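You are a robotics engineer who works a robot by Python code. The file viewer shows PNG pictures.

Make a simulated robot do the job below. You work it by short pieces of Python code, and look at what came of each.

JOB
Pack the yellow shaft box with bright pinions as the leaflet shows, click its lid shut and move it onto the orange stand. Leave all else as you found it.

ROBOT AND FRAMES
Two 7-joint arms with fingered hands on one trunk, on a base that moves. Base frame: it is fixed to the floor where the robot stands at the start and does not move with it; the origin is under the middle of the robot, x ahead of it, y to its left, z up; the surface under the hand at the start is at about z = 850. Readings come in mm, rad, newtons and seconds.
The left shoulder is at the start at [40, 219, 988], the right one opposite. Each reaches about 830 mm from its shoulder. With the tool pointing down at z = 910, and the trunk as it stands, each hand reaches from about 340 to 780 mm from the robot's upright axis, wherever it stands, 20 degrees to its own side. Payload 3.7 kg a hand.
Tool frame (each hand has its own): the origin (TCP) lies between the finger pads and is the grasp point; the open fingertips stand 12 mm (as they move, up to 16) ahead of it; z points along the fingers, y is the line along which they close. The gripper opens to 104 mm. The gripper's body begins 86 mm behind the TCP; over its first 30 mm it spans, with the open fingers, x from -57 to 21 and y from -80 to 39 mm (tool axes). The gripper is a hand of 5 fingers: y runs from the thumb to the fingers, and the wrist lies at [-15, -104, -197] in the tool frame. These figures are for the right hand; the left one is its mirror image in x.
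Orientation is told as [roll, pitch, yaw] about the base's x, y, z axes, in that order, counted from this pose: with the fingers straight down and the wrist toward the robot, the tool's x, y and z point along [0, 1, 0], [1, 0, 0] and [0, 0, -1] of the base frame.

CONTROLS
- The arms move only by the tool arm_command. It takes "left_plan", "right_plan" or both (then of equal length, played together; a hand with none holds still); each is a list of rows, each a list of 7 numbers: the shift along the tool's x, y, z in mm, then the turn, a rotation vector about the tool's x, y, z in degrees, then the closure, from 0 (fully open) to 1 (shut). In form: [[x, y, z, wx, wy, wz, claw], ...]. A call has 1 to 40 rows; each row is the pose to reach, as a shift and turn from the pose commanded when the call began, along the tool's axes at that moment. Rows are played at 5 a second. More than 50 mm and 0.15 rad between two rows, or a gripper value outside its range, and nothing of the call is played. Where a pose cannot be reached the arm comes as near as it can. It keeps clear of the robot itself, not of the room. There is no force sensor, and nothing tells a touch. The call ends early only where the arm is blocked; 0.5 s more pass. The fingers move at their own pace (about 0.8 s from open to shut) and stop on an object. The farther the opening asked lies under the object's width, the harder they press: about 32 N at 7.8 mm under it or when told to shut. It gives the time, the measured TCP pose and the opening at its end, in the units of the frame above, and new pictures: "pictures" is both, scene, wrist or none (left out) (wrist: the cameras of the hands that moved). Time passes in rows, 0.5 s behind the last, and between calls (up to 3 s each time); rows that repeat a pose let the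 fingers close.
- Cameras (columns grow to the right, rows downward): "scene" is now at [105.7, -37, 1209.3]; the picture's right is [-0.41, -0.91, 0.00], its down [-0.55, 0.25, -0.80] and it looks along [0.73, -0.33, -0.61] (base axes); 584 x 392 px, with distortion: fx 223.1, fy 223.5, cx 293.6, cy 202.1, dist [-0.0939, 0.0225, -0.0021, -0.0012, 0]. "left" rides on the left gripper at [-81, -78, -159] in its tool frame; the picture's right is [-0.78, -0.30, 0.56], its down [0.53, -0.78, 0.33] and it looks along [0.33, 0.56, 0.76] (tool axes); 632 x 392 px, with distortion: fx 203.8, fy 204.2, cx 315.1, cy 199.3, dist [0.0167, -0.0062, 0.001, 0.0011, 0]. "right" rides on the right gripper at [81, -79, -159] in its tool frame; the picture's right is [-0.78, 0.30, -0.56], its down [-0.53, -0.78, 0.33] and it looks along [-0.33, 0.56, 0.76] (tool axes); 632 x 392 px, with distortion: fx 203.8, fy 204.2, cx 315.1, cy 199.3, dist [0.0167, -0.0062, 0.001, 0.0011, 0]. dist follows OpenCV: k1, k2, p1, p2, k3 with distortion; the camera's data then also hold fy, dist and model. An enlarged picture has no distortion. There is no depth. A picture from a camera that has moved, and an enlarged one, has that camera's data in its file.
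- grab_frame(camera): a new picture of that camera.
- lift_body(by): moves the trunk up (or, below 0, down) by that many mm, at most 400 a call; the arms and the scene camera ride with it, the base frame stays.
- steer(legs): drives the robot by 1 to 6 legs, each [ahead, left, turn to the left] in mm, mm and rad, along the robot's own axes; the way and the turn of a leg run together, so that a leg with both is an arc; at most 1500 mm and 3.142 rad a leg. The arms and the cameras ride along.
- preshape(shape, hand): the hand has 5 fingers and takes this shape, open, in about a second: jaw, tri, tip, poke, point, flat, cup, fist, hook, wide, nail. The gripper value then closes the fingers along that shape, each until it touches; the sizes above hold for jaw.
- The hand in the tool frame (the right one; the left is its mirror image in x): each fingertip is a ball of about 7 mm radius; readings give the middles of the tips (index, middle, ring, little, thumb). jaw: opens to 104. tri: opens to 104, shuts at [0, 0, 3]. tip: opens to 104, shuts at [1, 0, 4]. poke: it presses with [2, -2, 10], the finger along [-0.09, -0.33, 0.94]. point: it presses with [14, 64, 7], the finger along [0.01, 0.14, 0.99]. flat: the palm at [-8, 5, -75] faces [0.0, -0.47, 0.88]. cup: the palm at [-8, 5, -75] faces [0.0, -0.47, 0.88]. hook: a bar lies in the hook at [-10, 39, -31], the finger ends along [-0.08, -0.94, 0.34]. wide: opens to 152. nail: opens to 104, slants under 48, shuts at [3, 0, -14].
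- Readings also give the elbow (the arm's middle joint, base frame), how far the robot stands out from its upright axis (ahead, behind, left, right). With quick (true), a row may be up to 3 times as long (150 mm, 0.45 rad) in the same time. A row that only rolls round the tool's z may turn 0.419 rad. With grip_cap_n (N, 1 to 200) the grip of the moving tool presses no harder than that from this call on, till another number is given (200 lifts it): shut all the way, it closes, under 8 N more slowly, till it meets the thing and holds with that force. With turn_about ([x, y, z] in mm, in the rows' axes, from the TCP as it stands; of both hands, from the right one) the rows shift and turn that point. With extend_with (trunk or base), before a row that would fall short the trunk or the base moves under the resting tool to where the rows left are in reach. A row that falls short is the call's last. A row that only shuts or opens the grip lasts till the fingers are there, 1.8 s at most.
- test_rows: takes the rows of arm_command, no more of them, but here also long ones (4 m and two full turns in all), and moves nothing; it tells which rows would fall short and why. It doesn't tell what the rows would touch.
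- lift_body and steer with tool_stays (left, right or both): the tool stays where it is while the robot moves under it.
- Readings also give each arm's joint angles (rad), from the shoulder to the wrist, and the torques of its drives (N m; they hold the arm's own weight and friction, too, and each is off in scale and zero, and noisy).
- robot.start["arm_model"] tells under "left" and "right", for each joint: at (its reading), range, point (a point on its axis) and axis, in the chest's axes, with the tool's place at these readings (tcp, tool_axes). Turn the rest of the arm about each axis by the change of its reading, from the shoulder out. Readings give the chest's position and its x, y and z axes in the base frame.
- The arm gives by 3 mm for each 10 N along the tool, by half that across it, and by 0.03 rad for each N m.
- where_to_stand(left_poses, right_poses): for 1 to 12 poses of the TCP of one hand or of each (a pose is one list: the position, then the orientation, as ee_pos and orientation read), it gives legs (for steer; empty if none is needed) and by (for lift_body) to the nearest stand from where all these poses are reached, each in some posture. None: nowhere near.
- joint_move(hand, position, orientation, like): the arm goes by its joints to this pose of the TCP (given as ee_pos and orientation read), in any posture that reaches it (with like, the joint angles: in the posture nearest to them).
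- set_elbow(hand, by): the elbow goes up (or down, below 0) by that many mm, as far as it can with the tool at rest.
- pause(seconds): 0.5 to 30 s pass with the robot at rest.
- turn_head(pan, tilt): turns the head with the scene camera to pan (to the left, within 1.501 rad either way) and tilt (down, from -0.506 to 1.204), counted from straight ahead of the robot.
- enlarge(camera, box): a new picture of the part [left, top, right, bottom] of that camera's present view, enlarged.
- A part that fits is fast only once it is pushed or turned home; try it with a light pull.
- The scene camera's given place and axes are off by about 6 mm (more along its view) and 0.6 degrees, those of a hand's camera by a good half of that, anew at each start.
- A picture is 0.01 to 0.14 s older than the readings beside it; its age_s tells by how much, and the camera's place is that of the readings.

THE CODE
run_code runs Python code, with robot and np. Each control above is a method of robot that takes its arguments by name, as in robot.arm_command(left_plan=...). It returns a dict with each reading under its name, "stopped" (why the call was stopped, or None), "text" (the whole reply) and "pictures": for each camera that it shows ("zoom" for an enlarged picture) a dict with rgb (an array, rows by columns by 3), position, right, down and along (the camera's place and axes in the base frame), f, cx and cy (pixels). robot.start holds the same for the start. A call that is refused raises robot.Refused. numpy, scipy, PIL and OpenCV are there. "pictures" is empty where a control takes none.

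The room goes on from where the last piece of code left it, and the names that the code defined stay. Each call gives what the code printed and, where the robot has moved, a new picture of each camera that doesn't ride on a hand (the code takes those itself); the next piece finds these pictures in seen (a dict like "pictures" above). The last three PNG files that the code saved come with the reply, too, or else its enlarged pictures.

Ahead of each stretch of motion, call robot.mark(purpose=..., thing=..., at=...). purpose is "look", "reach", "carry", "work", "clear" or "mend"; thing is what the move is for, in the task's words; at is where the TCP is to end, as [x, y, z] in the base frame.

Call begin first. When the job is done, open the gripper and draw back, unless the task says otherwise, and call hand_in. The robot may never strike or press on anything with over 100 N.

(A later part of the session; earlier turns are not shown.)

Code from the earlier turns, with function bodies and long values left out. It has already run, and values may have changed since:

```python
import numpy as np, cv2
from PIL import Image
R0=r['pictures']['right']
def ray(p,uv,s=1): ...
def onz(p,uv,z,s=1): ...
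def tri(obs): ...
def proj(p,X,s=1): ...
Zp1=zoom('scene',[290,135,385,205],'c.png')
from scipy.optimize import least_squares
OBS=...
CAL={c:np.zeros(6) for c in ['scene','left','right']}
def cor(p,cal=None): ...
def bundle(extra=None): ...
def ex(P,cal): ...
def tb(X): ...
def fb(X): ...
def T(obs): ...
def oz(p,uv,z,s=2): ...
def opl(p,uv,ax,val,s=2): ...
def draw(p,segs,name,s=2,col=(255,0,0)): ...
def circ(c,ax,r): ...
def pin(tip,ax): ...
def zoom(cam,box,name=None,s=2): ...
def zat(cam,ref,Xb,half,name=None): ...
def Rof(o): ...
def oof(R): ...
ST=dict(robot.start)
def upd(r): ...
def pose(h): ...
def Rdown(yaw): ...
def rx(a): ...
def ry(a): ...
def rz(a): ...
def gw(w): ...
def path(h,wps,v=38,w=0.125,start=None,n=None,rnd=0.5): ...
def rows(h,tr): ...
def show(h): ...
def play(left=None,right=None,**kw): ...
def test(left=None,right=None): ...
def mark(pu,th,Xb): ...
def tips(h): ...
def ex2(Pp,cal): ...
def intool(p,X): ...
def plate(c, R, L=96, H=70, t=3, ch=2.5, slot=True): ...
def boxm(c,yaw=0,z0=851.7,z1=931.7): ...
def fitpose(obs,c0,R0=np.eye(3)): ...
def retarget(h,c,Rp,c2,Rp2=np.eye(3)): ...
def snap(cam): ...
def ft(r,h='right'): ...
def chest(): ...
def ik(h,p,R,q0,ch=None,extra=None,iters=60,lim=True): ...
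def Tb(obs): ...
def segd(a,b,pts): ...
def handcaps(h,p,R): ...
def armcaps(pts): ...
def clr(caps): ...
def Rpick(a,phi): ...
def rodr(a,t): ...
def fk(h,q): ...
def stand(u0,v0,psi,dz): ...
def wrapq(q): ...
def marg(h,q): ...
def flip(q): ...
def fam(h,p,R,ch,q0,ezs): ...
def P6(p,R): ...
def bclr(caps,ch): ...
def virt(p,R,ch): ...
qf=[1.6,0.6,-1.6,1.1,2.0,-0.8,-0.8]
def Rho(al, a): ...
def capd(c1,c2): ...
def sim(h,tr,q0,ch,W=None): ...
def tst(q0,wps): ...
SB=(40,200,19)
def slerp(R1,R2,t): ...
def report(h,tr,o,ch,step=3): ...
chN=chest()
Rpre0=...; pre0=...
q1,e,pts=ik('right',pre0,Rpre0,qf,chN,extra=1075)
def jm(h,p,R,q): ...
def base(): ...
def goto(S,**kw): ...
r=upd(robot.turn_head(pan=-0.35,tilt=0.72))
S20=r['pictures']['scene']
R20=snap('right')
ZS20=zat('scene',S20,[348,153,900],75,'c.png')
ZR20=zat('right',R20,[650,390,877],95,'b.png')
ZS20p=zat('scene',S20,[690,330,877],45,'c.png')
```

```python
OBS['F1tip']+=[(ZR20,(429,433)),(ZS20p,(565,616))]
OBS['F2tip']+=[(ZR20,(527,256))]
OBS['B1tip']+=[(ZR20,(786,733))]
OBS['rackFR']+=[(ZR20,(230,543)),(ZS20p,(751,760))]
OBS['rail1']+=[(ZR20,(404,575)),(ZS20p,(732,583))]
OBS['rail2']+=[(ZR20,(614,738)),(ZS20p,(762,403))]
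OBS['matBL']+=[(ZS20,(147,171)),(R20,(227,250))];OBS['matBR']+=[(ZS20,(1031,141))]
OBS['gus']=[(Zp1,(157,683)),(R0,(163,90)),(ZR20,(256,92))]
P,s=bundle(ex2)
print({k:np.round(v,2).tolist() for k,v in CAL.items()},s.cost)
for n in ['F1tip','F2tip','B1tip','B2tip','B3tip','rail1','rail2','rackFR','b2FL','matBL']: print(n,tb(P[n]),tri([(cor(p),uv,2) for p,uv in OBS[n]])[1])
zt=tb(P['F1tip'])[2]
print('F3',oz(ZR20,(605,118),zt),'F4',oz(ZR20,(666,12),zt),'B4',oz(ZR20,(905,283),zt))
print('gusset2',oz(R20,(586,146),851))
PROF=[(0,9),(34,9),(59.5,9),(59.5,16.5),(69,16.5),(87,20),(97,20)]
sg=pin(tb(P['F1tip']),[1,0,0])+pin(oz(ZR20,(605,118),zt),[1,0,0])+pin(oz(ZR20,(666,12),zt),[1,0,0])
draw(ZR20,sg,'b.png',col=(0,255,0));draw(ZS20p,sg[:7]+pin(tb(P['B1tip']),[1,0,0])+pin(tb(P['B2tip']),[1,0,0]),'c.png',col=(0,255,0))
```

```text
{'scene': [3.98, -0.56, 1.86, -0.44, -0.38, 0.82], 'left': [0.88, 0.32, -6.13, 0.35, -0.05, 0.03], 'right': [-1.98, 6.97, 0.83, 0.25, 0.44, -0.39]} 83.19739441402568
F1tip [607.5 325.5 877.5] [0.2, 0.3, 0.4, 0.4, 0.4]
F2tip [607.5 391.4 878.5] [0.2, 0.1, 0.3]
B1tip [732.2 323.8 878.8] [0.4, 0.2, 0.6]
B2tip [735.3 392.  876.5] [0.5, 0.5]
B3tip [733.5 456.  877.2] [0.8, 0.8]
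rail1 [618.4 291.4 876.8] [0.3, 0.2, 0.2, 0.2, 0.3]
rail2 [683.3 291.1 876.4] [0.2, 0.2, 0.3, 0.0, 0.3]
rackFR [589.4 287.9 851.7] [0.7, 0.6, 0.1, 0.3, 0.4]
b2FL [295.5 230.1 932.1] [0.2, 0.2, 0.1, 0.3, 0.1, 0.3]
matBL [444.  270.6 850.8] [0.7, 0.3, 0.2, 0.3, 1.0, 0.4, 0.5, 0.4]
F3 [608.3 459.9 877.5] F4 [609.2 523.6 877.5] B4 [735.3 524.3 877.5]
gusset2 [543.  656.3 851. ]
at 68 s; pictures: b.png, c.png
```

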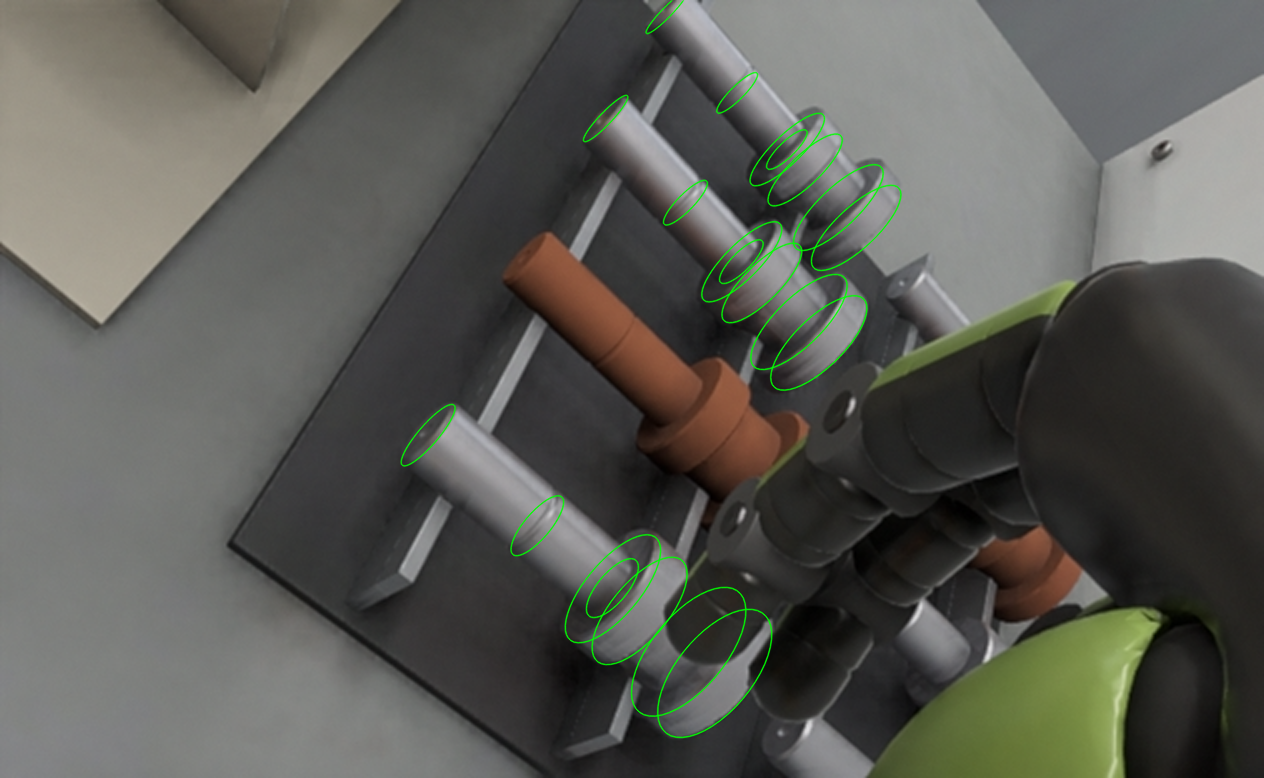

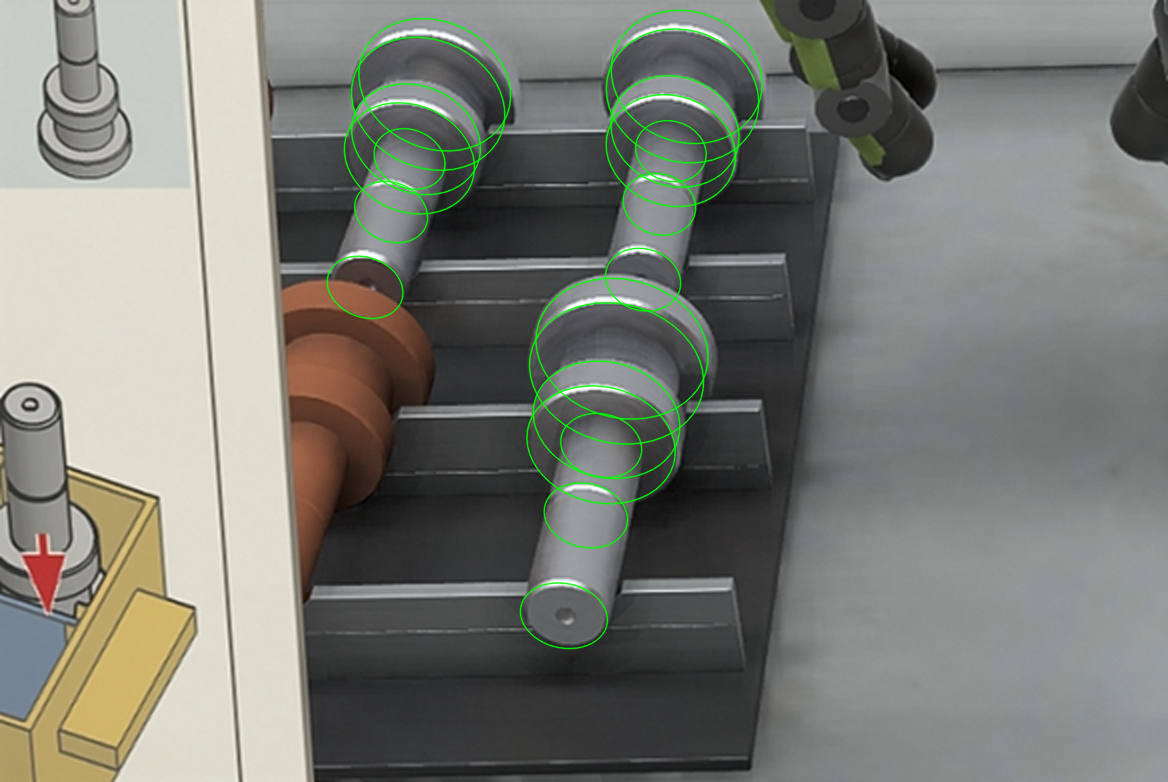

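```python
PIN={'F1':(607.5,325.3),'F3':(608.3,459.5),'F4':(609,524.3),'B1':(732.5,323.8),'B2':(735,391.2),'B4':(735,524)}
BC=np.array([347.1,152.2]);CELL={(i,j):BC+[i*25.2,j*50.5] for i in(1,-1) for j in(1,0,-1)}
HO=np.array([435,185,1045.]);YL=-82
PARK=np.array([375,285,1110.])
ch=chest()
trL=path('left',[(PARK,Rdown(YL),gw(36))])
oL=sim('left',trL,ST['left_joint angles'],ch);report('left',trL,oL,ch)
t2=path('left',[(HO+[0,0,62],None,None),(HO+[0,0,32],None,None),([*CELL[(1,1)],1060],None,None),([*CELL[(1,1)],943],None,None),([*CELL[(1,1)],1060],None,None),([*CELL[(-1,-1)],1060],Rdown(-100),None),([*CELL[(-1,-1)],943],None,None)],start=trL[-1])
o2=sim('left',t2,oL[-1][0],ch);report('left',t2,o2,ch,2)
def pickpose(k,a,phi,s=40):
    R=Rpick(a,phi);return np.array([PIN[k][0]+s,PIN[k][1],877.5])-2*R[:,2],R
pp,Rp_=pickpose('F1',10,5)
trR=path('right',[(pp+[-4,-8,60],Rp_,gw(36)),(pp-32*Rp_[:,2],None,None)])
oR=sim('right',trR,ST['right_joint angles'],ch);report('right',trR,oR,ch)
```

```text
0 [313.0, 553.0, 1108.0] [1.7, 1.0, -0.8, 1.8, 2.0, -1.8, -0.2] m0.21 el [85.0, 723.0, 1078.0] leaf 137 body 214 
3 [336.0, 455.0, 1109.0] [1.7, 0.8, -0.8, 1.8, 2.0, -1.7, -0.1] m0.28 el [154.0, 694.0, 1090.0] leaf 116 body 157 
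6 [359.0, 355.0, 1110.0] [1.7, 0.5, -0.9, 1.7, 2.0, -1.7, -0.1] m0.34 el [225.0, 638.0, 1106.0] leaf 96 body 122 
9 [375.0, 285.0, 1110.0] [1.8, 0.3, -0.9, 1.6, 2.0, -1.6, -0.2] m0.37 el [266.0, 585.0, 1117.0] leaf 93 body 123 
0 [384.0, 271.0, 1110.0] [1.8, 0.2, -0.9, 1.6, 2.0, -1.6, -0.2] m0.39 el [272.0, 573.0, 1120.0] leaf 93 body 127 
2 [420.0, 210.0, 1108.0] [1.8, 0.1, -1.0, 1.4, 1.9, -1.6, -0.3] m0.43 el [294.0, 517.0, 1132.0] leaf 99 body 141 
4 [421.0, 189.0, 1074.0] [1.8, 0.0, -1.0, 1.4, 1.9, -1.5, -0.2] m0.43 el [301.0, 511.0, 1115.0] leaf 88 body 136 
6 [372.0, 203.0, 1040.0] [1.7, 0.2, -1.0, 1.7, 1.8, -1.4, -0.1] m0.55 el [291.0, 549.0, 1090.0] leaf 99 body 94 
8 [372.0, 203.0, 966.0] [1.5, 0.2, -1.1, 1.8, 1.7, -1.3, -0.1] m0.60 el [288.0, 562.0, 1044.0] leaf 68 body 101 
10 [372.0, 203.0, 993.0] [1.6, 0.2, -1.1, 1.8, 1.8, -1.4, -0.1] m0.58 el [290.0, 558.0, 1060.0] leaf 79 body 101 
12 [368.0, 194.0, 1057.0] [1.7, 0.1, -1.0, 1.7, 1.9, -1.5, -0.1] m0.52 el [294.0, 538.0, 1101.0] leaf 113 body 90 
14 [337.0, 131.0, 1060.0] [1.7, -0.1, -1.0, 1.6, 1.9, -1.5, -0.2] m0.33 el [310.0, 482.0, 1109.0] leaf 102 body 59 
16 [322.0, 102.0, 1019.0] [1.7, -0.1, -1.1, 1.6, 1.9, -1.4, -0.2] m0.27 el [317.0, 462.0, 1086.0] leaf 89 body 47 
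18 [322.0, 102.0, 956.0] [1.6, -0.1, -1.2, 1.7, 1.8, -1.3, -0.2] m0.30 el [318.0, 473.0, 1048.0] leaf 70 body 53 
19 [322.0, 102.0, 943.0] [1.5, -0.1, -1.2, 1.8, 1.7, -1.3, -0.2] m0.31 el [317.0, 475.0, 1040.0] leaf 67 body 54 
0 [637.0, 240.0, 974.0] [1.6, 0.7, -1.2, 1.4, 1.8, -1.2, -0.6] m0.78 el [449.0, -99.0, 1062.0] leaf 119 body 272 
3 [642.0, 320.0, 924.0] [1.5, 0.5, -1.3, 1.3, 1.7, -1.1, -0.6] m0.91 el [464.0, -39.0, 1045.0] leaf 69 body 249 
4 [642.0, 322.0, 911.0] [1.5, 0.5, -1.3, 1.3, 1.7, -1.1, -0.6] m0.93 el [464.0, -38.0, 1038.0] leaf 70 body 249
at 68 s; pictures: none, as the robot has not moved
```

```python
mark('reach','bright pinion',pp)
trR=trR[:-1]+path('right',[(pp,None,gw(30))],start=trR[-2],v=16)
trR+=[trR[-1]]*(max(0,len(trL)-len(trR)))
trR+=[(pp,Rp_,1.0)]
r=play(left=trL,right=trR,pictures='both',grip_cap_n=26); print(ft(r))
ZR21=zat('right',r['pictures']['right'],pp+[10,0,0],95,'b.png')
ZS21=zat('scene',r['pictures']['scene'],pp+[10,0,10],45,'c.png')
```

```text
left pos [ 375.2  286.3 1107.6] x [0.99, 0.14, 0.0] z [-0.001, 0.005, -1.0] w 37.0 elbow [ 262.4  585.6 1116.1] q [1.75, 0.29, -0.91, 1.62, 2.0, -1.64, -0.22]
   err [ 0.2  1.3 -2.4] [0.3 0.  0. ]
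right pos [647.3 325.6 879.7] x [-0.985, 0.016, -0.17] z [0.17, 0.085, -0.982] w 8.8 elbow [ 459.6  -34.3 1022.7] q [1.47, 0.52, -1.32, 1.25, 1.68, -1.02, -0.62]
   err [0.1 0.4 0.2] [-0.   0.2 -0. ]
(8.8, [[9.7, 9.1, 3.0], [-5.0, 10.7, 2.5], [1.2, -14.1, 2.5]])
at 72 s; pictures: scene, b.png, c.png
```

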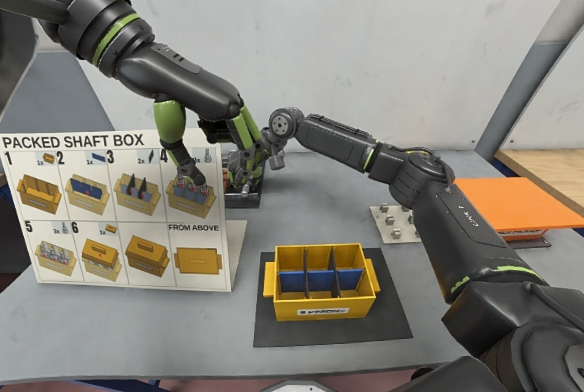

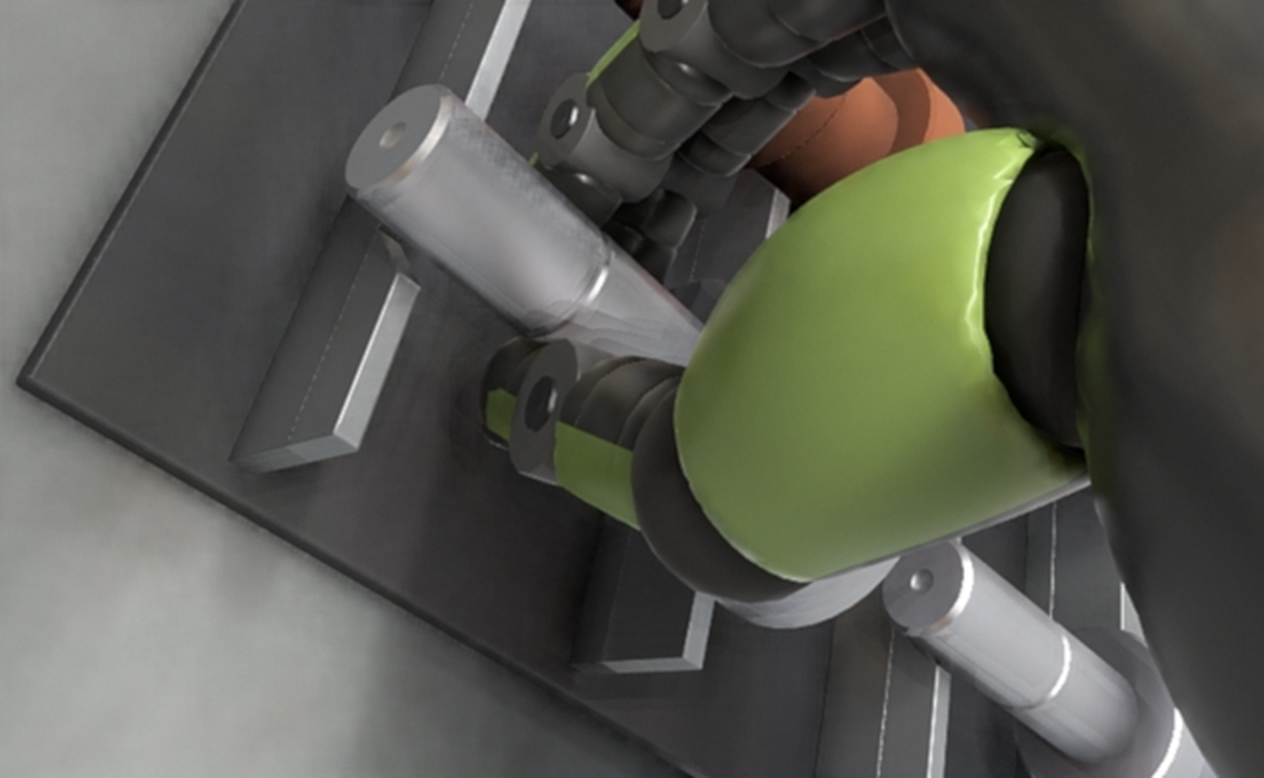

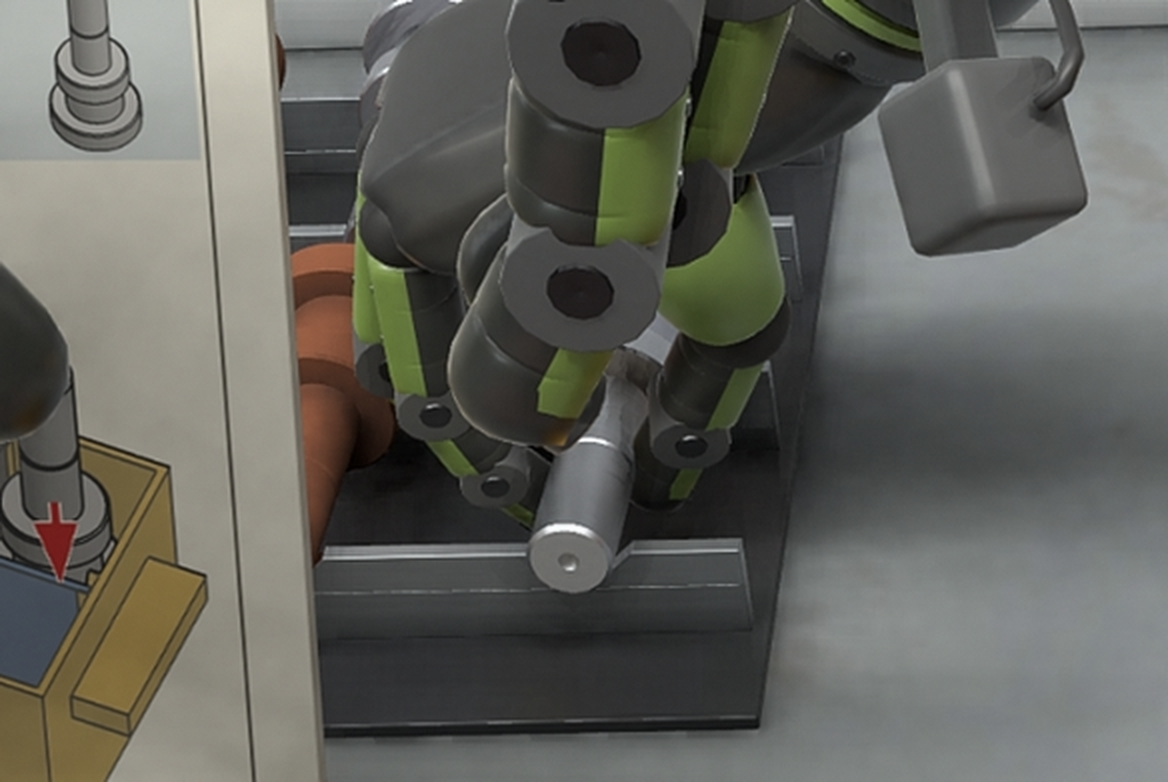

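```python
tipX,e=T([(ZR21,(392,135)),(ZS21,(569,562))]);print(tipX,e,intool(None,tipX))
for d in([1,0,-0.09],):
    d=np.array(d)/np.linalg.norm(d); sg=pin(tipX,d)+[circ(t,[1,0,0],7) for t in tips('right')[[0,1,4]]]
    print('axis at s=40',intool(None,tipX+40*d))
draw(ZR21,sg,'b.png',col=(0,255,0));draw(ZS21,sg,'c.png',col=(0,255,0))
r2=snap('right');print(ft(ST))
```

```text
[605.1 325.  883.8] [0.1, 0.1] [ 40.9  -0.2 -11.3]
axis at s=40 [ 2.2 -0.5 -1. ]
(8.8, [[9.7, 9.1, 3.0], [-5.0, 10.7, 2.5], [1.2, -14.1, 2.5]])
at 72 s; pictures: b.png, c.png
```

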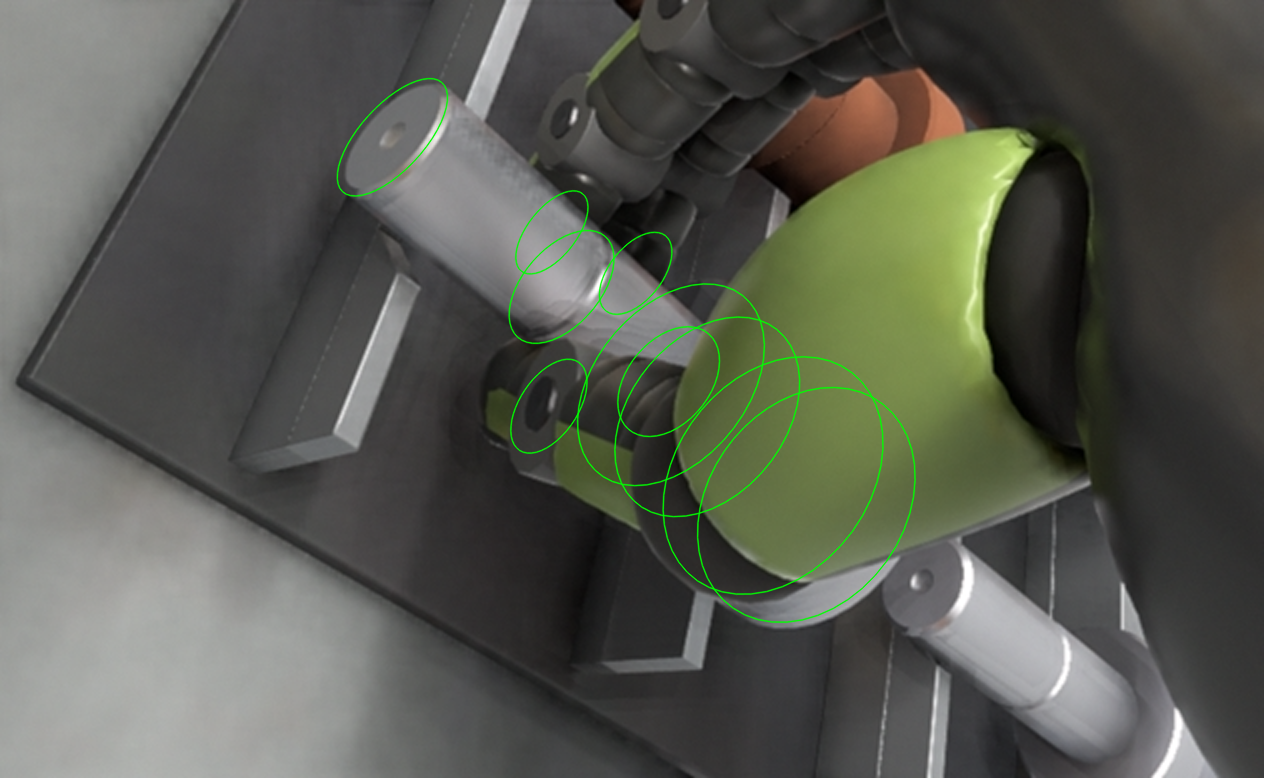

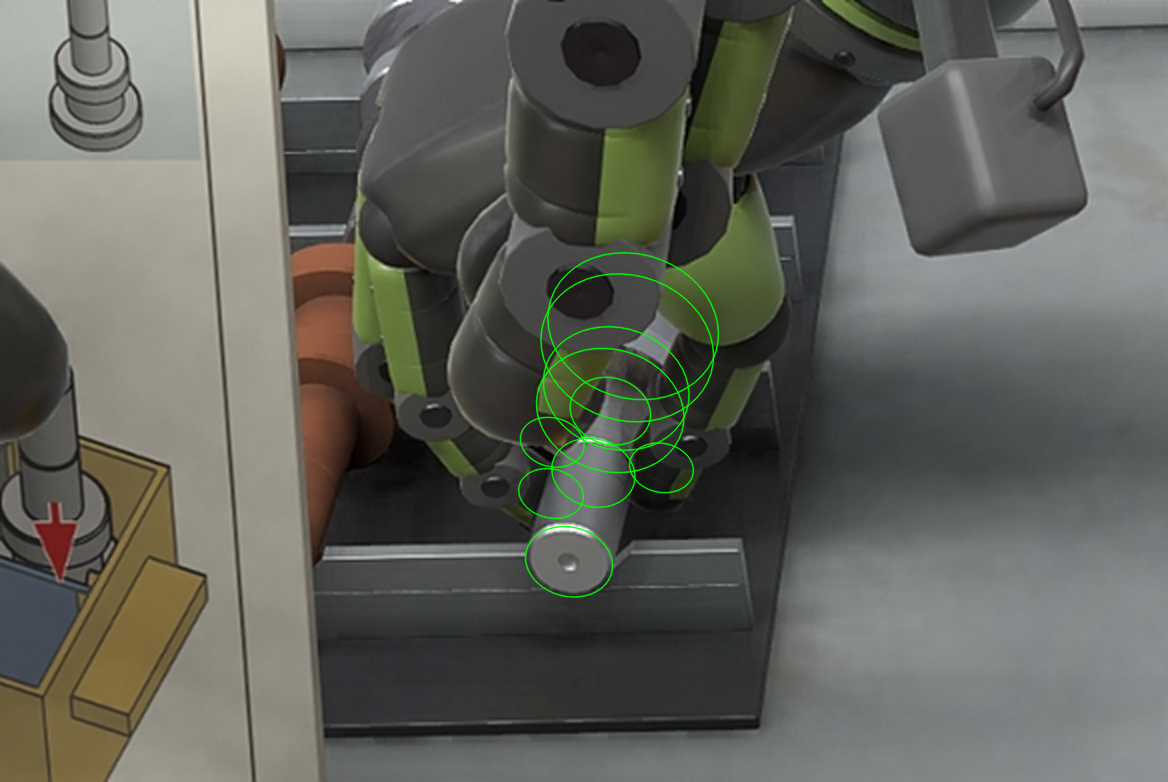

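```python
mark('carry','bright pinion',[*CELL[(1,1)],945])
p,R=pose('right')
r=play(right=path('right',[(p+[0,0,22],None,None)],v=8),pictures='both'); print(ft(r),r['right_joint torques'])
ZR22=zat('right',r['pictures']['right'],p+[10,0,15],105,'b.png')
ZS22=zat('scene',r['pictures']['scene'],p+[10,0,20],45,'c.png')
```

```text
right pos [645.9 326.2 901.9] x [-0.985, 0.016, -0.169] z [0.17, 0.088, -0.981] w 0.3 elbow [ 463.7  -31.5 1032.1] q [1.5, 0.51, -1.3, 1.24, 1.69, -1.06, -0.62]
   err [-1.4  0.7  0.2] [ 0.2 -0.   0. ]
(0.3, [[9.5, 5.0, 3.6], [-8.7, -2.1, 1.8], [1.5, 2.3, -0.5]]) [19.46, 0.66, 7.44, 1.44, 0.22, 0.83, -0.18]
at 75 s; pictures: scene, b.png, c.png
```

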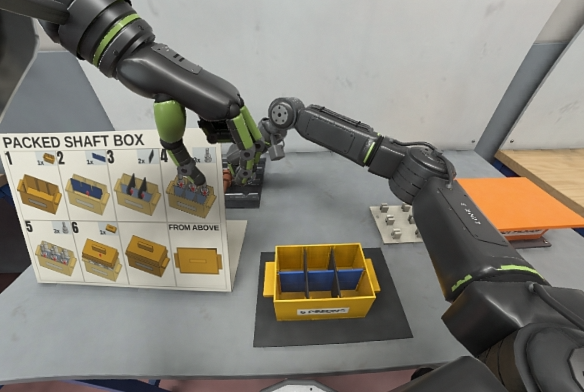

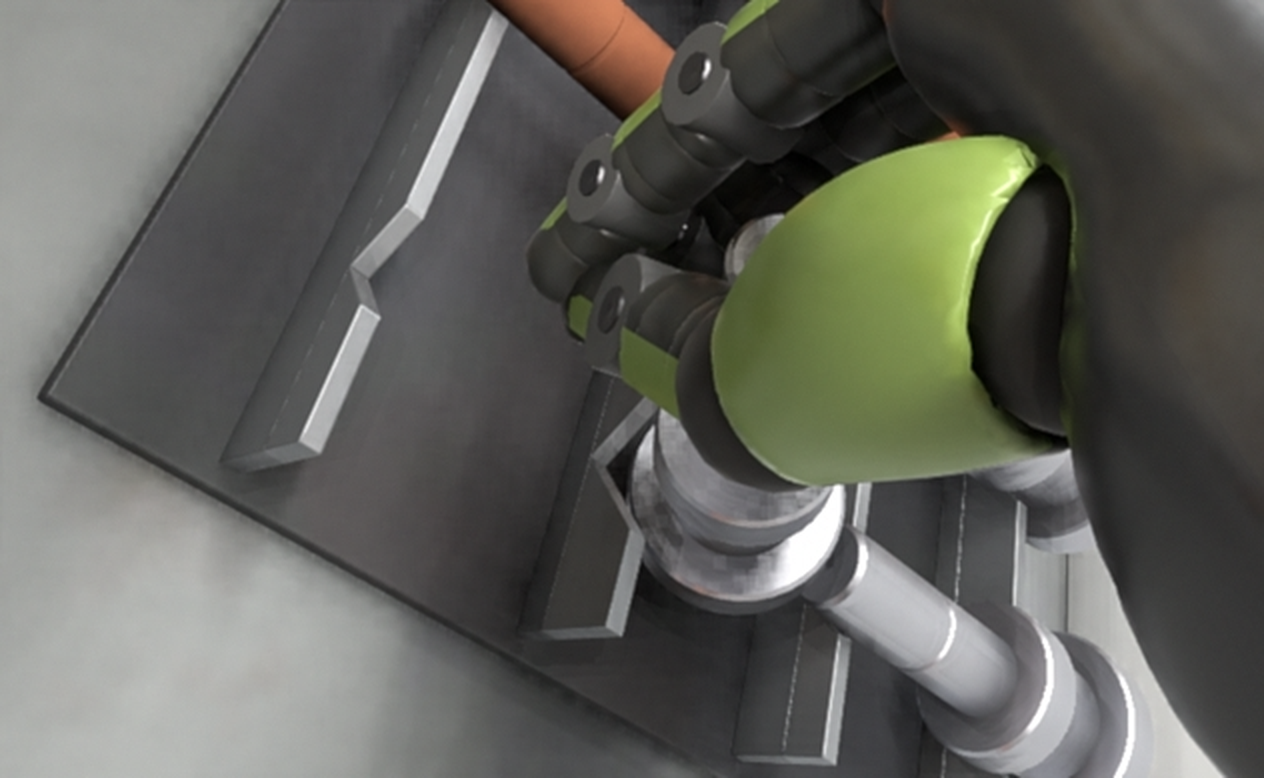

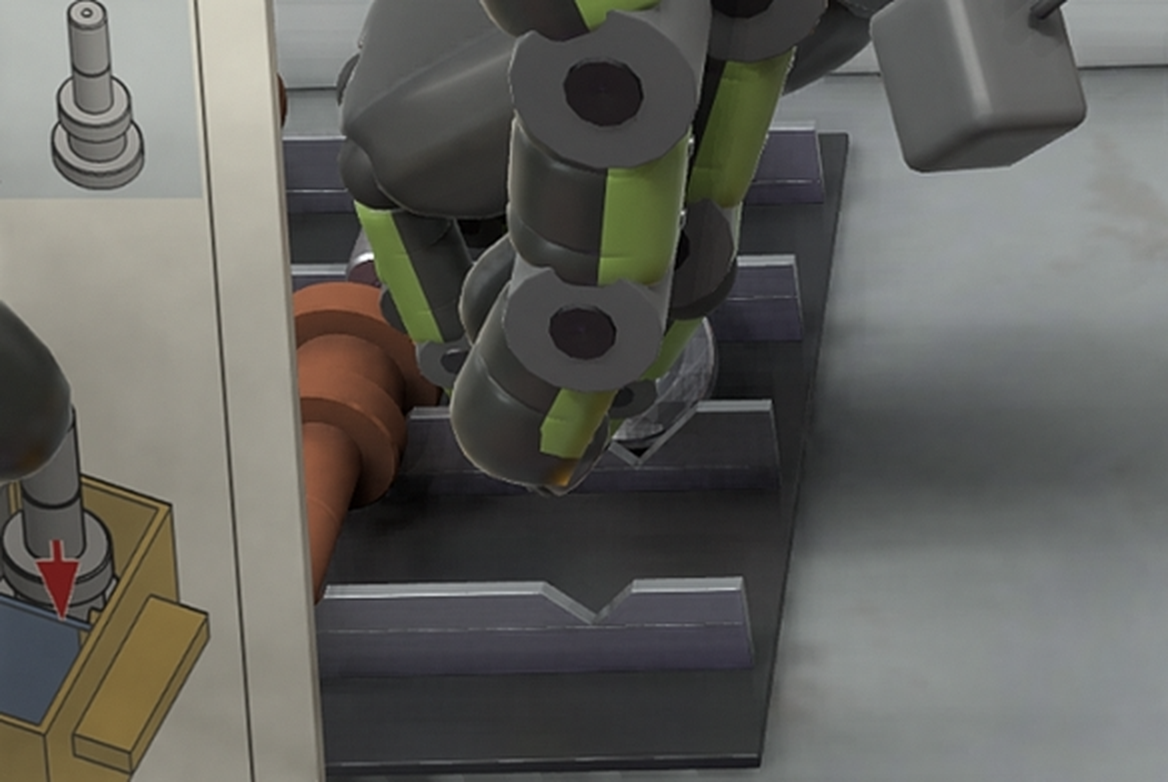

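```python
R23=snap('right');Image.fromarray(R23['rgb']).resize((1264,784),Image.LANCZOS).save('a.png')
ZR23=zat('right',R23,[700,325,890],70,'b.png')
L23=snap('left');ZL23=zat('left',L23,[690,325,900],60,'c.png')
```

```text
at 75 s; pictures: a.png, b.png, c.png
```

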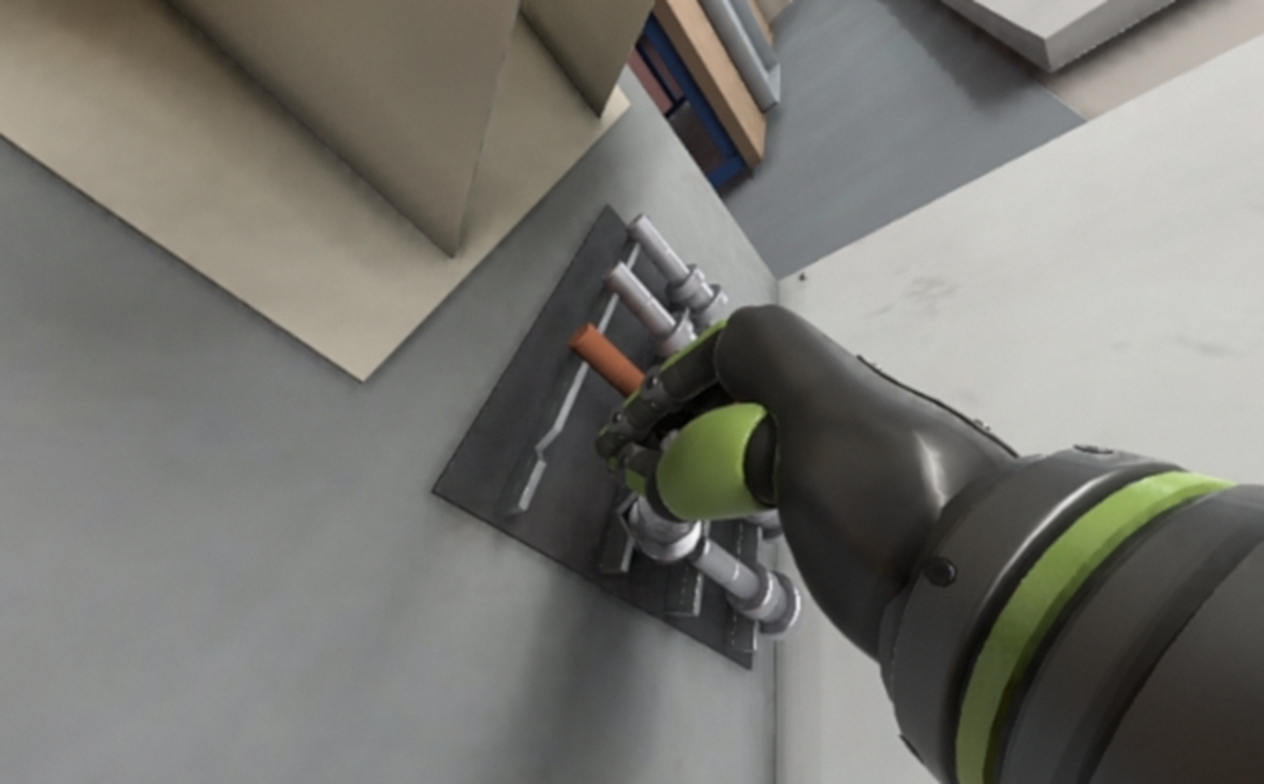

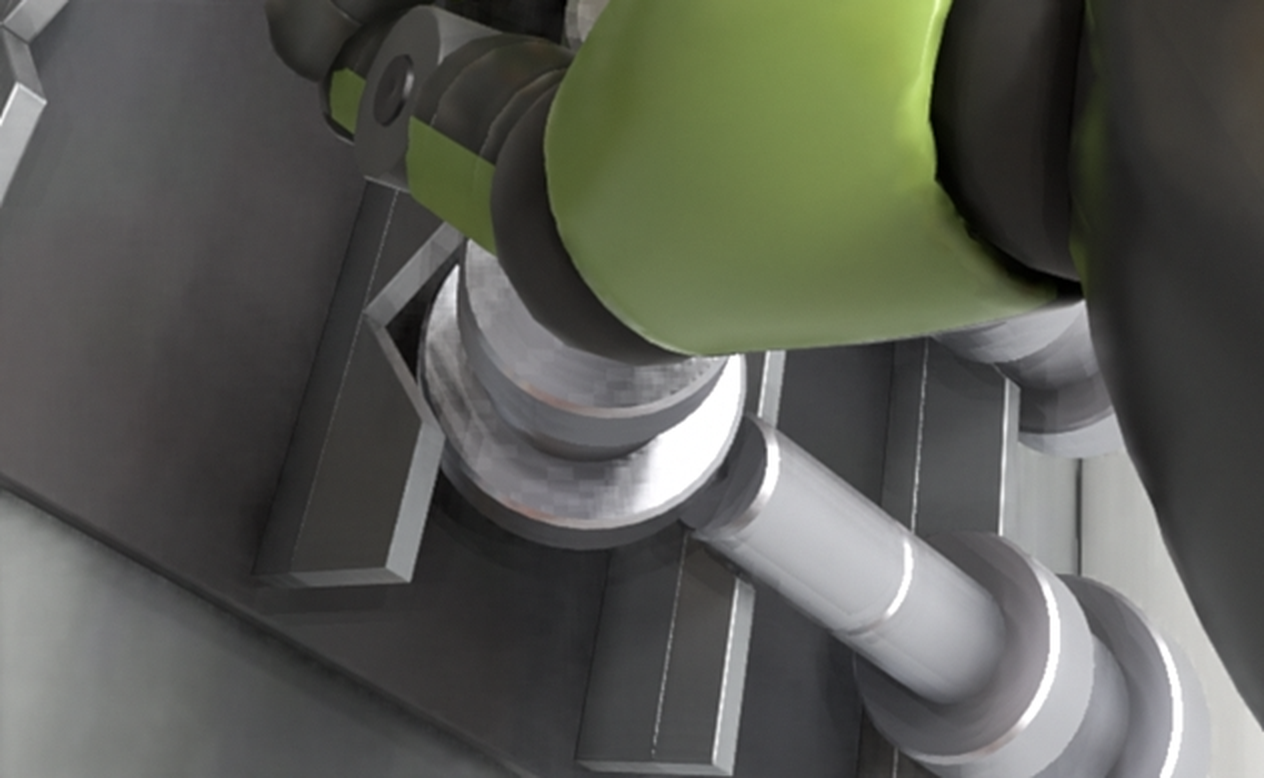

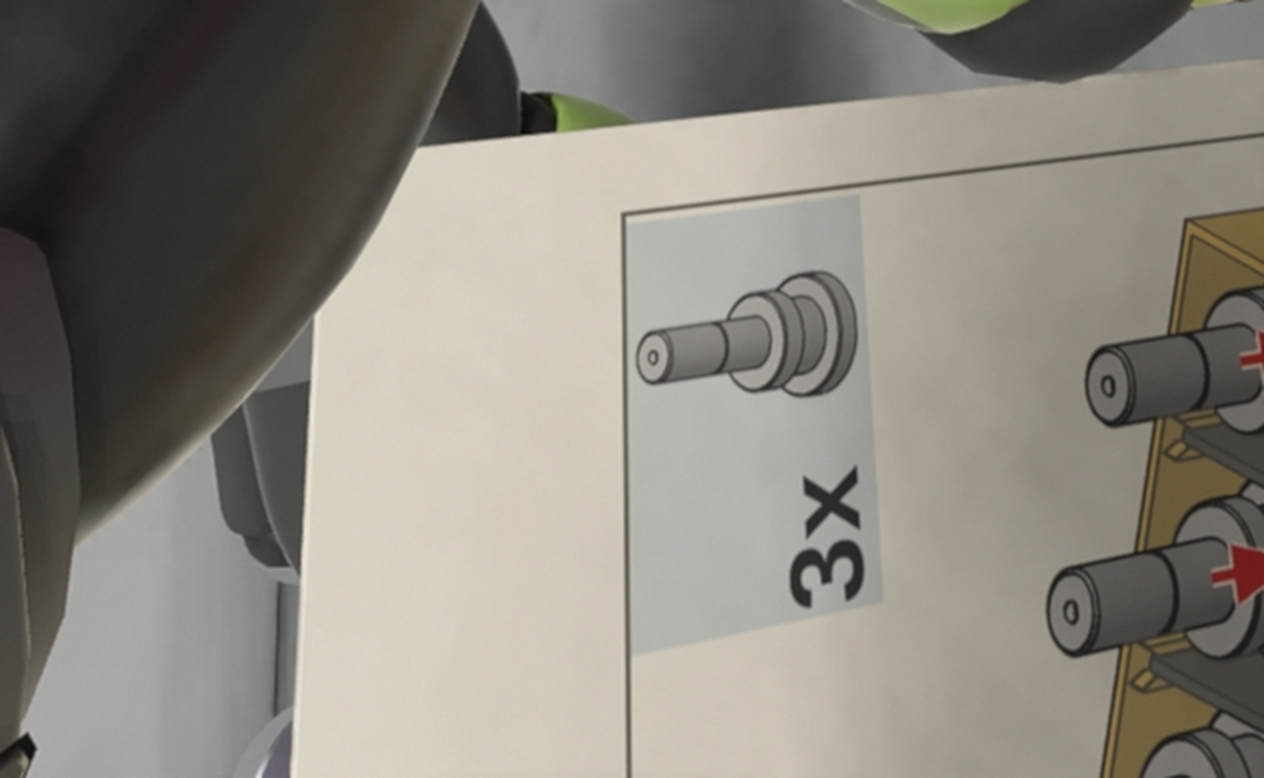

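```python
def fitpin(obs,tip0,d0,prior=None):
    # obs: (picture,(s,r),[pixels]); r=0 is a point on the axis
    qs=[cor(p) for p,_,_ in obs];d0=np.array(d0,float)/np.linalg.norm(d0)
    a=np.cross(d0,[0.3,0.9,0.1]);a/=np.linalg.norm(a);b=np.cross(d0,a)
    def un(x):
        d=d0+x[3]*a/100+x[4]*b/100;return x[:3],d/np.linalg.norm(d)
    def f(x):
        t,d=un(x);out=[]
        for q,(p,(s_,r_),uvs) in zip(qs,obs):
            if r_==0: out+=list(proj(q,fb(t+s_*d),2)[0]-uvs[0]);continue
            c=proj(q,fb(circ(t+s_*d,d,r_)),2);A=c[:-1];Dv=c[1:]-A
            for uv in uvs:
                tt=np.clip(((uv-A)*Dv).sum(1)/(Dv*Dv).sum(1),0,1);out.append(np.linalg.norm(A+tt[:,None]*Dv-uv,axis=1).min())
        return np.array(out)
    s=least_squares(f,np.r_[tip0,0,0.],loss='soft_l1',f_scale=2,diff_step=1e-4)
    t,d=un(s.x);print('tip',t,'dir',np.round(d,3).tolist(),'bottom',t+97*d,'rms',round(float(np.sqrt((s.fun**2).mean())),1));return t,d
obs=[(ZR23,(87,20),[(421,370),(440,440),(500,505),(580,530),(660,512),(720,460),(745,400)]),(ZR23,(97,20),[(500,530),(580,548),(650,535)]),
(ZR23,(59.5,16.5),[(466,270),(480,335),(530,392),(600,417),(670,405),(715,375)]),(ZR23,(69,16.5),[(460,320),(500,410),(590,448),(670,425)]),
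(ZR22,(0,8.5),[(727,275),(733,245),(750,225),(775,214)]),(ZS22,(87,20),[(716,360),(708,325),(712,385)])]
t,d=fitpin(obs,[640,325,925],[0.7,0,-0.7])
print('in tool',intool(None,t),intool(None,t+59*d),ST['right_fingertips'])
sg=pin(t,d)
draw(ZR22,sg,'b.png',col=(0,255,0));draw(ZS22,sg,'c.png',col=(0,255,0))
```

```text
tip [644.3 324.9 937.1] dir [0.708, 0.03, -0.706] bottom [712.9 327.8 868.7] rms 4.5
in tool [ -4.4   1.8 -35. ] [-38.5  -0.1  13.1] [[9.5, 5.0, 3.6], [-8.7, -2.1, 1.8], [-25.1, -7.4, -58.8], [-34.6, -9.1, -64.2], [1.5, 2.3, -0.5]]
at 75 s; pictures: b.png, c.png
```

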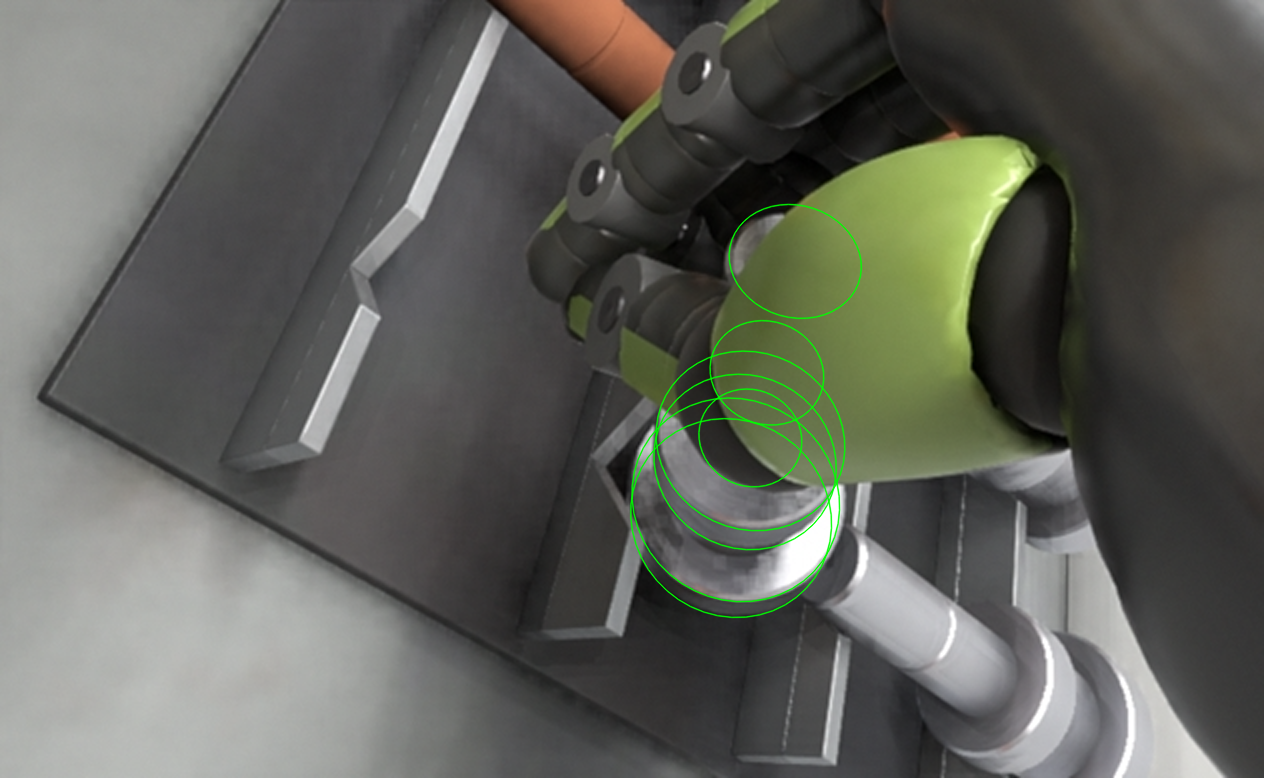

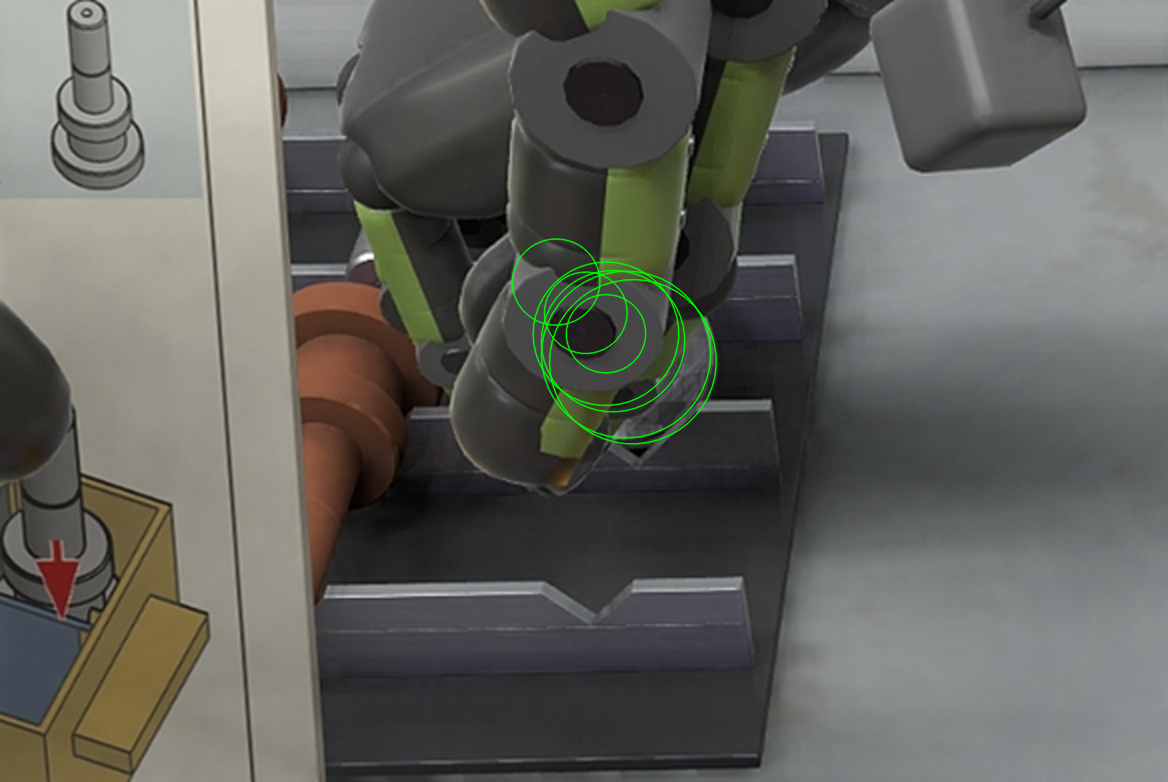

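```python
mark('mend','bright pinion',[643,325.3,874])
p,R=pose('right')
tr=path('right',[([643,325.3,874],None,None)],v=7)
r=play(right=tr,pictures='wrist');print(ft(r))
ZR24=zat('right',r['pictures']['right'],[660,325,885],105,'a.png')
```

```text
right pos [641.8 325.3 874.1] x [-0.985, 0.014, -0.17] z [0.171, 0.087, -0.981] w 0.3 elbow [ 460.9  -37.8 1019.1] q [1.45, 0.52, -1.31, 1.27, 1.66, -1.02, -0.62]
   err [-1.2 -0.   0.1] [-0.1 -0.1  0.1]
(0.3, [[9.0, 1.6, 4.7], [-9.7, -7.1, -1.9], [-0.2, 6.3, -1.6]])
at 76 s; pictures: scene, a.png
```

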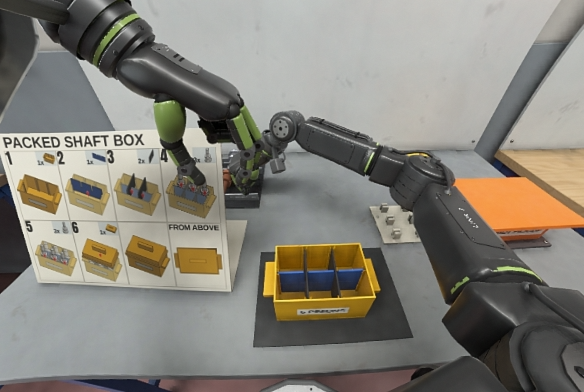

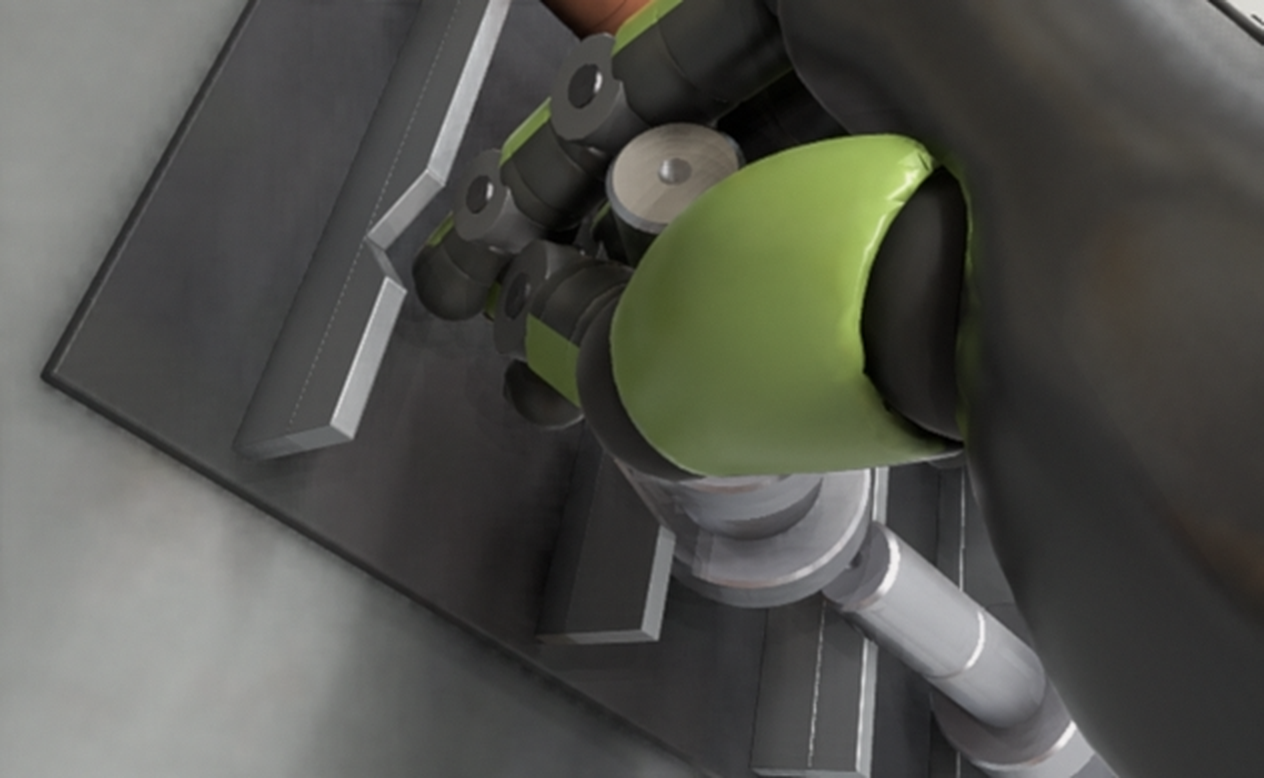

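```python
obs=[(ZR24,(0,0),[(673,171)]),(ZR24,(0.5,8.3),[(607,190),(625,145),(680,123),(735,145),(640,232)]),(ZR24,(87,20),[(868,480),(850,545),(800,580),(750,588),(690,568)]),(ZR24,(97,20),[(690,590),(760,607),(810,595)]),(ZR24,(69,16.5),[(700,520),(750,537),(800,518)])]
t,d=fitpin(obs,[635,325,920],[0.85,0,-0.5])
print(intool(None,t),intool(None,t+30*d))
```

```text
tip [621.9 319.6 922.5] dir [0.868, 0.06, -0.492] bottom [706.1 325.4 874.8] rms 3.6
[ 11.3  -1.4 -51.4] [-11.9  -0.9 -32.3]
at 76 s; pictures: none, as the robot has not moved
```

```python
p,R=pose('right')
r=play(right=[(p,R,gw(w)) for w in(4,8,12,16,20,25,30,36)],pictures='both');print(ft(r))
ZR25=zat('right',r['pictures']['right'],[655,325,880],105,'a.png')
ZS25=zat('scene',r['pictures']['scene'],[655,325,885],45,'c.png')
```

```text
right pos [642.4 325.  874.2] x [-0.985, 0.015, -0.17] z [0.171, 0.089, -0.981] w 34.5 elbow [ 460.9  -37.8 1019.1] q [1.45, 0.52, -1.31, 1.27, 1.66, -1.02, -0.62]
   err [ 0.6 -0.3  0.1] [0.1 0.  0. ]
(34.5, [[8.6, 25.5, 4.2], [-7.3, 24.3, 3.6], [-1.2, -24.5, 2.8]])
at 80 s; pictures: scene, a.png, c.png
```

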